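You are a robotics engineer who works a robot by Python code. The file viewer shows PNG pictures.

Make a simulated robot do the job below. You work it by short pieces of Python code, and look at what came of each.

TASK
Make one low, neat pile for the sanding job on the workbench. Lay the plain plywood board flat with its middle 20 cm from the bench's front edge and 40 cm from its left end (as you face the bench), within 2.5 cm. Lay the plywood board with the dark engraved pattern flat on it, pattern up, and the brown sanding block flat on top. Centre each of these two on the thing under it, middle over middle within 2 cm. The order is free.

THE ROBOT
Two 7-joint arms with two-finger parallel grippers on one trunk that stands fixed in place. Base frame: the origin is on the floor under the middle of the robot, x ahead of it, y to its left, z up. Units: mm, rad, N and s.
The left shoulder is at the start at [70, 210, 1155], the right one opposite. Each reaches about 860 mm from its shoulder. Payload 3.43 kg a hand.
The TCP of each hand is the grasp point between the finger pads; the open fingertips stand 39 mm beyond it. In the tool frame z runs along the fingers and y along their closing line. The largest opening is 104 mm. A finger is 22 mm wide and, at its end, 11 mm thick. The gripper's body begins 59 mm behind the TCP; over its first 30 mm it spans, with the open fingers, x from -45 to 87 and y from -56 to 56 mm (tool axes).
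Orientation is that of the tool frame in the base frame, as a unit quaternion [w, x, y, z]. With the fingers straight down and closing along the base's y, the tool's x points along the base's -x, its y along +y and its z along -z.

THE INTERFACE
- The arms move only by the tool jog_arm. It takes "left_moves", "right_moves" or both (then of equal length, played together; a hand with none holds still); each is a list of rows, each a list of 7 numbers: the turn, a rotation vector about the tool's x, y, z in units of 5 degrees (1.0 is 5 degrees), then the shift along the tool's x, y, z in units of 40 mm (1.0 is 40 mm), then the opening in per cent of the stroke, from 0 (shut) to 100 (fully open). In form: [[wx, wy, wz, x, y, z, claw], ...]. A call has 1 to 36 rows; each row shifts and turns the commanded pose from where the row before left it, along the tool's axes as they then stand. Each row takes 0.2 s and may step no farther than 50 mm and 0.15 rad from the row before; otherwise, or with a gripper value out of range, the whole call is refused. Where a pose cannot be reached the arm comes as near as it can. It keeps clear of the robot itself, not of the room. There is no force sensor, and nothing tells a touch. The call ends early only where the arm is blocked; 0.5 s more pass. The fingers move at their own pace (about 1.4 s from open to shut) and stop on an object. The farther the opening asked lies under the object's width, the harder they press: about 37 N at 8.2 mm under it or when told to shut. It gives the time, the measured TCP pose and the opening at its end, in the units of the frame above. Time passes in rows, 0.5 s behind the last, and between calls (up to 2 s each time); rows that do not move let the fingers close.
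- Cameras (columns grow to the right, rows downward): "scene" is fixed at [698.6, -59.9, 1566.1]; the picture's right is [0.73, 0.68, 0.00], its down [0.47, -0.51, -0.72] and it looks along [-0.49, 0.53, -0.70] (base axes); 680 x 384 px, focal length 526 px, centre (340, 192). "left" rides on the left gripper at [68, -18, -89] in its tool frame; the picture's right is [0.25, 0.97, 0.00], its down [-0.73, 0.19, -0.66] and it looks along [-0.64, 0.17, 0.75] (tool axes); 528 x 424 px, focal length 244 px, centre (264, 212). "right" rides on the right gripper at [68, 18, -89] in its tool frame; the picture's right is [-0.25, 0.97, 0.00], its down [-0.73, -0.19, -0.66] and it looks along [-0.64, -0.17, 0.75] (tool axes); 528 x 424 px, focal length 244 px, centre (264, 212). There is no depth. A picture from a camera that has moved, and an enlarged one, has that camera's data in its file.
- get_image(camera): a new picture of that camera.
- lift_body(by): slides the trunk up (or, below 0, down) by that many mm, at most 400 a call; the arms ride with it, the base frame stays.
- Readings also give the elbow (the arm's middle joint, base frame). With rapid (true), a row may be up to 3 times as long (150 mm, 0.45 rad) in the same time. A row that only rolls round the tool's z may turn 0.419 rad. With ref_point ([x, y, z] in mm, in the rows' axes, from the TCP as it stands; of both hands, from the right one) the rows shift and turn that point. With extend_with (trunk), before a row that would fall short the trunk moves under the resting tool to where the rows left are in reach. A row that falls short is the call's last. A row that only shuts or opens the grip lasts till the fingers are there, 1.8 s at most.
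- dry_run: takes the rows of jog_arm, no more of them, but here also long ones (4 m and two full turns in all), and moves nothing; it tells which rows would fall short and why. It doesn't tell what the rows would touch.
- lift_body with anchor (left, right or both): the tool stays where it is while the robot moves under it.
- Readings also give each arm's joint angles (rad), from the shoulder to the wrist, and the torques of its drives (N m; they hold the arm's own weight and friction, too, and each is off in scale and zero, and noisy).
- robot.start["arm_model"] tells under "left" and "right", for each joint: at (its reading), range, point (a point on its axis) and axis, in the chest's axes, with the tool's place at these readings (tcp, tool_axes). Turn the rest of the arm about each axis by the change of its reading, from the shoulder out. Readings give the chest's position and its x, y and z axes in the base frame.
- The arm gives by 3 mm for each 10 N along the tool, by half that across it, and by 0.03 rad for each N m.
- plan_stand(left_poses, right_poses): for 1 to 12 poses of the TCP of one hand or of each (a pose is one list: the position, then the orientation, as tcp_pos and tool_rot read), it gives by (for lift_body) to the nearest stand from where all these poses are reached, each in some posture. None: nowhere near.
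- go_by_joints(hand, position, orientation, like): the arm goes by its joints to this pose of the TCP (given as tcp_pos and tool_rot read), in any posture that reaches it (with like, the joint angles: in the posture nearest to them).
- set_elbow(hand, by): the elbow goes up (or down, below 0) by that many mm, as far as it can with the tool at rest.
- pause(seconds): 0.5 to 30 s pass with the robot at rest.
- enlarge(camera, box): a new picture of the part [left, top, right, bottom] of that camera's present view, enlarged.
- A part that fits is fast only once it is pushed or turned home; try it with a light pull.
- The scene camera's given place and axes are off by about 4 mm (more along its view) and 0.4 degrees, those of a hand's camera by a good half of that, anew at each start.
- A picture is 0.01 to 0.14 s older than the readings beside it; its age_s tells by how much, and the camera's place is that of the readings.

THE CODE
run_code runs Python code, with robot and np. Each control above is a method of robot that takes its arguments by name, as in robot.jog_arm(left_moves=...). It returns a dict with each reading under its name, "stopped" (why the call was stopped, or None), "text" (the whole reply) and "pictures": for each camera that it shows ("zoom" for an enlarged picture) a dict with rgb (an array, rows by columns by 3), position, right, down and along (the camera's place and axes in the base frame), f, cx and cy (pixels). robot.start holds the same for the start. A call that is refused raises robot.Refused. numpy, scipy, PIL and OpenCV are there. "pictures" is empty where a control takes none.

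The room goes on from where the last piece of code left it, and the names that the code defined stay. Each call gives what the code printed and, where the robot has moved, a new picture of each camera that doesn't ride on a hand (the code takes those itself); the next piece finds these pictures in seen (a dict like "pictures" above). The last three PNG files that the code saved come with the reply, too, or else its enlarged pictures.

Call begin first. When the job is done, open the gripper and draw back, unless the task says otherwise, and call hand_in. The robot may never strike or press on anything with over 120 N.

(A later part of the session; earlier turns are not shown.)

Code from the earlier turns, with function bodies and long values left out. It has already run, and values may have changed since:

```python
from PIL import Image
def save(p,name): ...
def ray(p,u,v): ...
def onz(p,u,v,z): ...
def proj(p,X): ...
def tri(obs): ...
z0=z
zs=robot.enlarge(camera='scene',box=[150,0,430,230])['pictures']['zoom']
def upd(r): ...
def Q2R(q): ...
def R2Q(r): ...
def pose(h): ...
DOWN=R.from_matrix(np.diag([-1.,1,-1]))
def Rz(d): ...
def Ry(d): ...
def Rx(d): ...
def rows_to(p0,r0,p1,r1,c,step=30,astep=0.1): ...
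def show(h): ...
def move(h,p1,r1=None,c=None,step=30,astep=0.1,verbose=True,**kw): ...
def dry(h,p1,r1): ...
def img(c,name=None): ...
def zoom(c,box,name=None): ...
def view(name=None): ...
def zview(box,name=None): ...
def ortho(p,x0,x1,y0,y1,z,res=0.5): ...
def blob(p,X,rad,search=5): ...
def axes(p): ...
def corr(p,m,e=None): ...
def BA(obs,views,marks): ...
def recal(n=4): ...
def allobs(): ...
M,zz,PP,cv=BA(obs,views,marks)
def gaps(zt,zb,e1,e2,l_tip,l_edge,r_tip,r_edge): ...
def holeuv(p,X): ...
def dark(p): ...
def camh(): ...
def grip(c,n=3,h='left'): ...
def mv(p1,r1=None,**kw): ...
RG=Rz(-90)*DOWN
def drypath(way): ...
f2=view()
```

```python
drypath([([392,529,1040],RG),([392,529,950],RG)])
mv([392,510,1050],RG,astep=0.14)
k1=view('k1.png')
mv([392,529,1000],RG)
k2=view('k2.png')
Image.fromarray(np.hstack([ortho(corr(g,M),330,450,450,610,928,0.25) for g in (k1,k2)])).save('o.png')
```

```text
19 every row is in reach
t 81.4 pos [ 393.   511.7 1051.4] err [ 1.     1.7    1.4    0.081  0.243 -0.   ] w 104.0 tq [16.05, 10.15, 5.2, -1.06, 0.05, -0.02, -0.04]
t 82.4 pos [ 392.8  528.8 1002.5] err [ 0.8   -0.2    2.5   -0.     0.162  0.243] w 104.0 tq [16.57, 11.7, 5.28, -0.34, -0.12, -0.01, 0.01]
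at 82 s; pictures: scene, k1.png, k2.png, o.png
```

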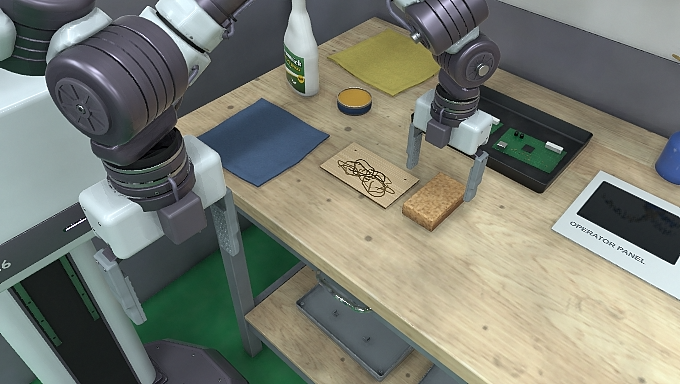

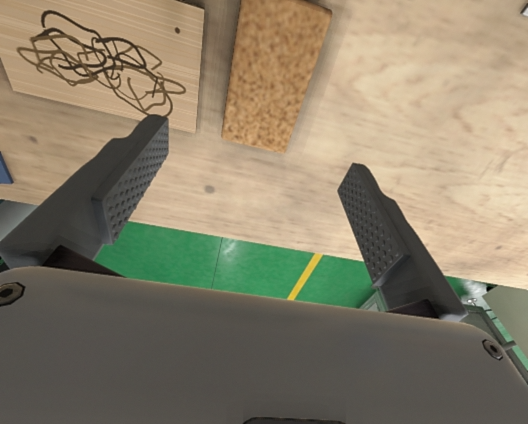

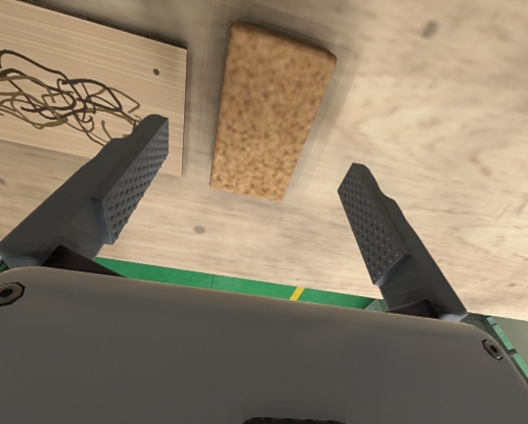

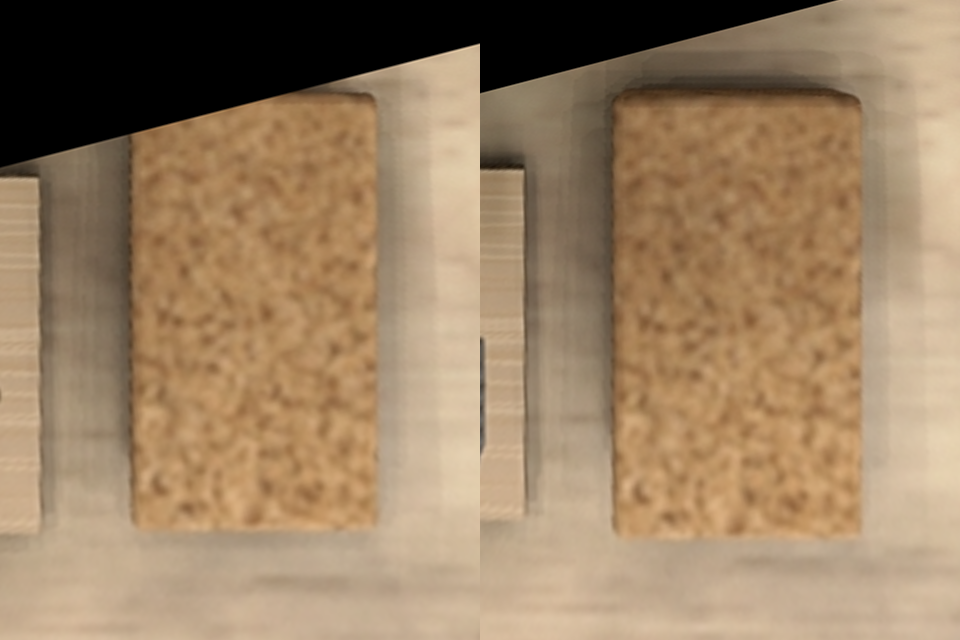

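```python
recal(3)
mv([394,531.5,980],RG,c=79,step=8)
k3=img('left','k1.png')
Image.fromarray(ortho(corr(k3,M),330,450,450,610,928,0.25)).save('o.png')
```

```text
recal [0.5   0.267 1.4   0.103 0.059 0.119]
t 83.4 pos [393.4 532.5 979.3] err [-0.6    1.    -0.7    0.243 -0.081  0.243] w 82.1 tq [15.65, 11.02, 5.79, -0.05, -0.03, 0.0, -0.03]
at 83 s; pictures: scene, k1.png, o.png
```

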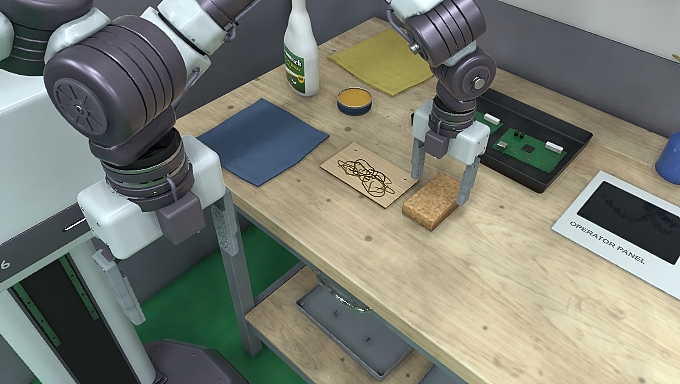

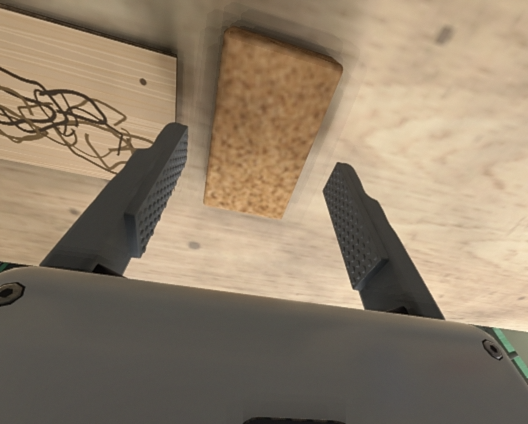

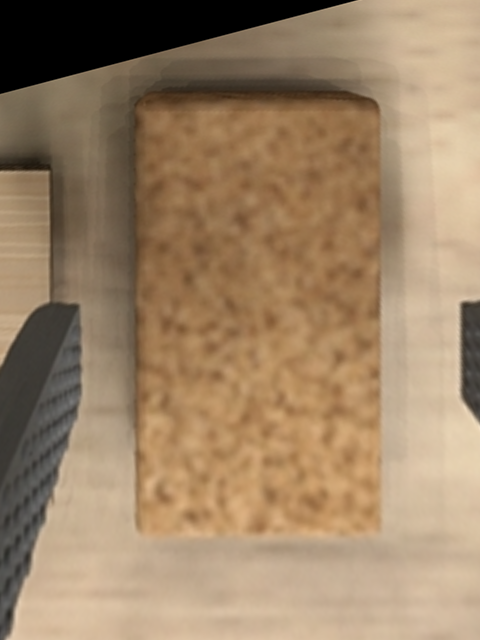

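```python
mv([394.3,531,947],RG,step=8)
grip(53,4)
img('left','k1.png')
mv([394.3,531,985],RG,step=8)
img('left','k2.png');zoom('scene',[300,120,500,240],'z2.png')
drypath([([255,515,985],DOWN),([255,515,953],DOWN)])
```

```text
t 84.7 pos [397.  530.9 947. ] err [ 2.7   -0.1    0.     0.243 -0.081 -0.243] w 82.1 tq [17.0, 10.76, 5.27, 0.04, -0.07, -0.01, -0.01]
w 62.2 [396.9, 530.8, 946.8] None [15.91, 11.29, 5.57, -0.33, -0.02, 0.07, -0.07]
t 87.7 pos [395.1 530.8 984. ] err [ 0.8   -0.2   -1.     0.162  0.    -0.243] w 62.2 tq [15.11, 11.56, 5.66, -0.57, -0.09, 0.16, -0.16]
18 every row is in reach
at 88 s; pictures: scene, k1.png, k2.png, z2.png
```

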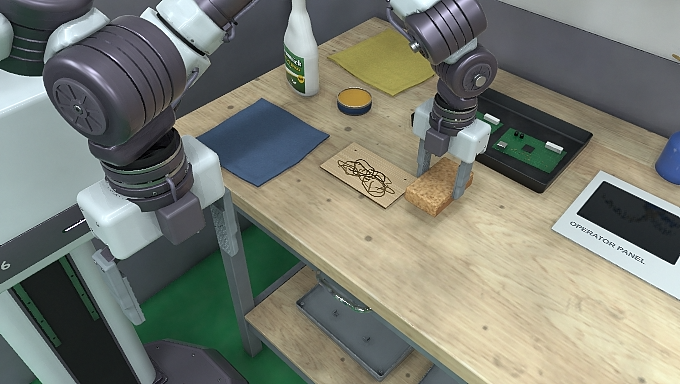

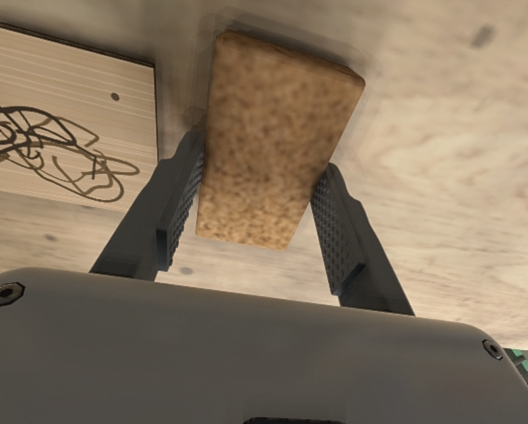

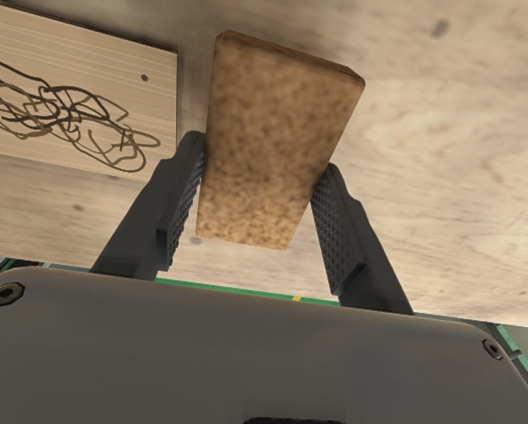

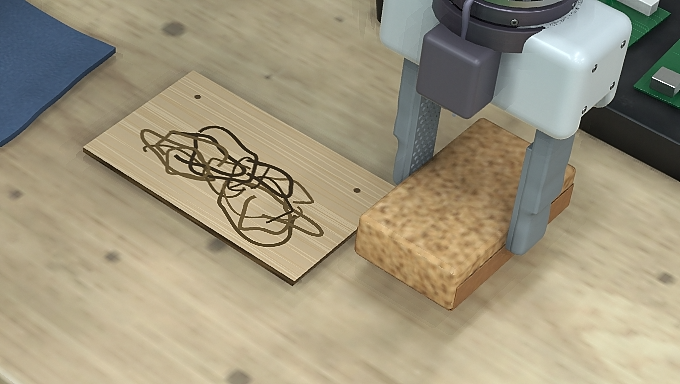

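```python
mv([255,515.3,985],DOWN,step=15,astep=0.1)
mv([255,515.3,958],DOWN,step=7)
k4=img('left','k1.png');zoom('scene',[300,120,500,240],'z2.png');
```

```text
t 91.5 pos [254.5 515.2 984.5] err [-0.5   -0.1   -0.5    0.    -0.229  0.   ] w 62.2 tq [6.63, 11.8, 5.95, 0.21, 0.11, 0.18, -0.07]
t 92.8 pos [254.6 514.9 957.9] err [-0.4   -0.4   -0.1    0.    -0.229 -0.115] w 62.2 tq [5.44, 11.59, 6.83, 0.68, -0.06, 0.0, 0.03]
at 93 s; pictures: scene, k1.png, z2.png
```

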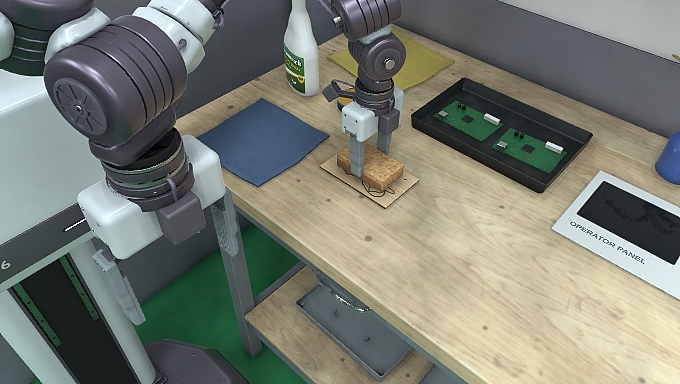

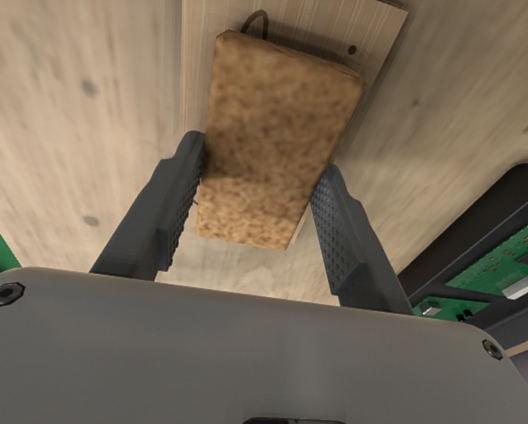

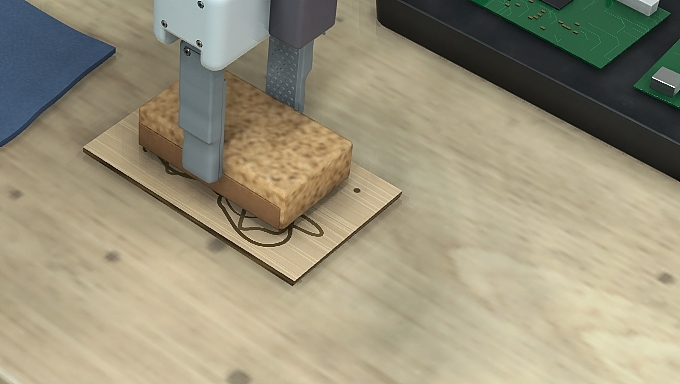

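```python
mv([255,515.3,954],DOWN,step=2)
mv([255,515.3,952.4],DOWN,step=1)
grip(85,4)
mv([255,515.3,985],DOWN,step=8)
mv([240,525,1070],DOWN,c=100)
n1=view('n1.png')
q=corr(n1,M)
Image.fromarray(np.hstack([ortho(q,150,360,440,600,z_,0.4) for z_ in (906.3,933.5)])).save('o.png')
zoom('scene',[300,125,440,225],'z2.png');
```

```text
t 93.6 pos [254.5 516.3 952.9] err [-0.5    1.    -1.1    0.    -0.229 -0.115] w 62.2 tq [6.75, 12.02, 6.52, 0.98, 0.13, -0.05, 0.0]
t 94.1 pos [254.1 516.  952.6] err [-0.9    0.7    0.2    0.    -0.115 -0.115] w 62.2 tq [5.45, 10.68, 5.88, 0.56, 0.01, 0.01, -0.15]
w 88.0 [255.4, 516.2, 950.8] None [6.51, 11.73, 6.29, 1.13, -0.08, 0.11, -0.05]
t 96.9 pos [256.5 516.3 984.8] err [ 1.5    1.    -0.2   -0.115  0.    -0.115] w 88.0 tq [5.26, 11.47, 5.78, 0.07, 0.0, 0.21, -0.14]
t 98.1 pos [ 241.8  526.1 1067.8] err [ 1.8    1.1   -2.2    0.115 -0.344 -0.115] w 104.0 tq [3.44, 9.97, 5.68, -0.53, 0.0, 0.04, 0.06]
at 98 s; pictures: scene, n1.png, o.png, z2.png
```

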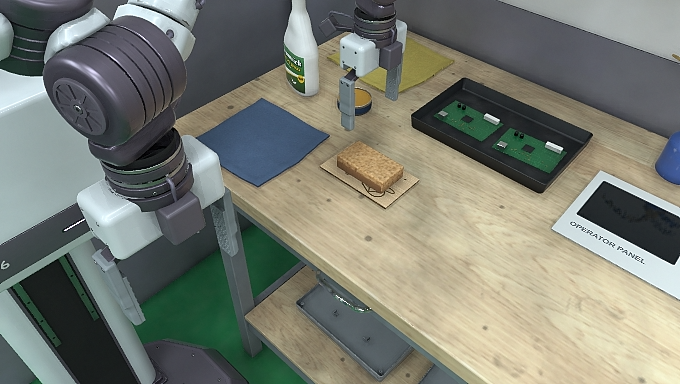

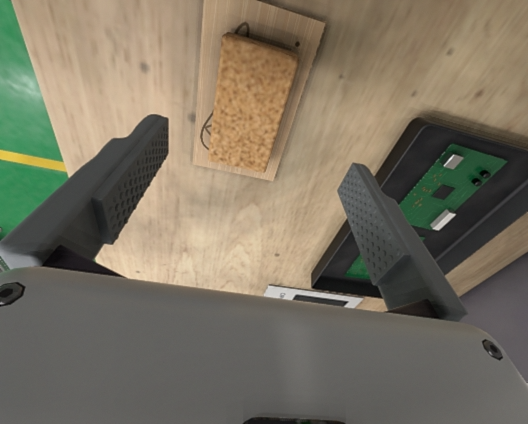

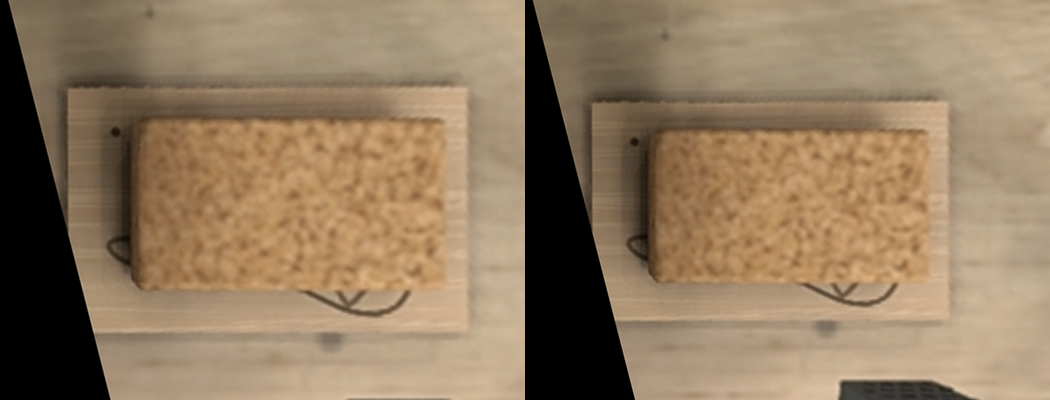

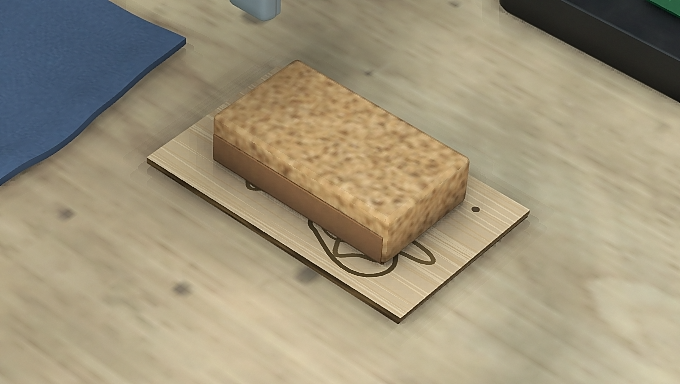

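```python
mv([345,512,1150],DOWN)
upd(robot.pause(seconds=4))
zf=zoom('scene',[300,125,440,225],'z2.png')
c=(onz(zf,147,158,906.3)+onz(zf,529,210,906.3))/2
le=[onz(zs,u,v,900.3)[0] for u,v in [(160,197),(250,153),(330,113)]]
fe=[onz(z0,u,v,900.3)[1] for u,v in [(0,62),(160,172)]]
print('scene: centre',c,'from left',c[0]-np.array(le),'from front',c[1]-np.array(fe))
print('hand cam: from left',256+146,'from front',516-315.5)
```

```text
t 99.5 pos [ 344.9  511.3 1147.6] err [-0.1   -0.7   -2.4    0.229 -0.115 -0.115] w 104.0 tq [11.82, 9.85, 4.98, -1.17, -0.01, -0.06, -0.13]
scene: centre [242.812 511.354 906.3  ] from left [407.12  401.284 397.205] from front [202.186 194.773]
hand cam: from left 402 from front 200.5
at 104 s; pictures: scene, z2.png
```

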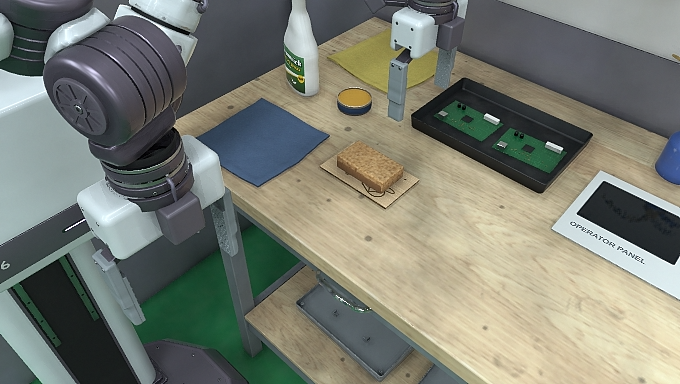

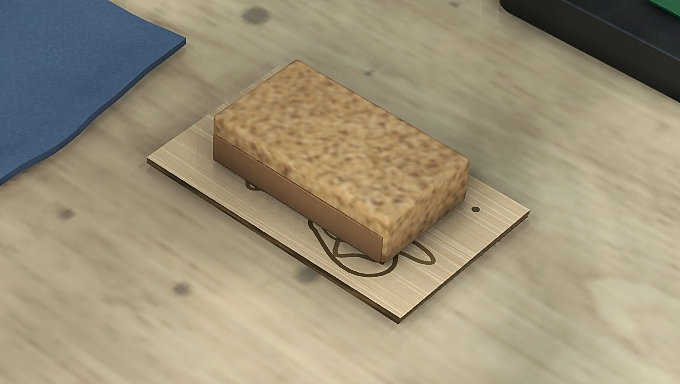

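Request:
hand_in()

```text
Handed in.
```

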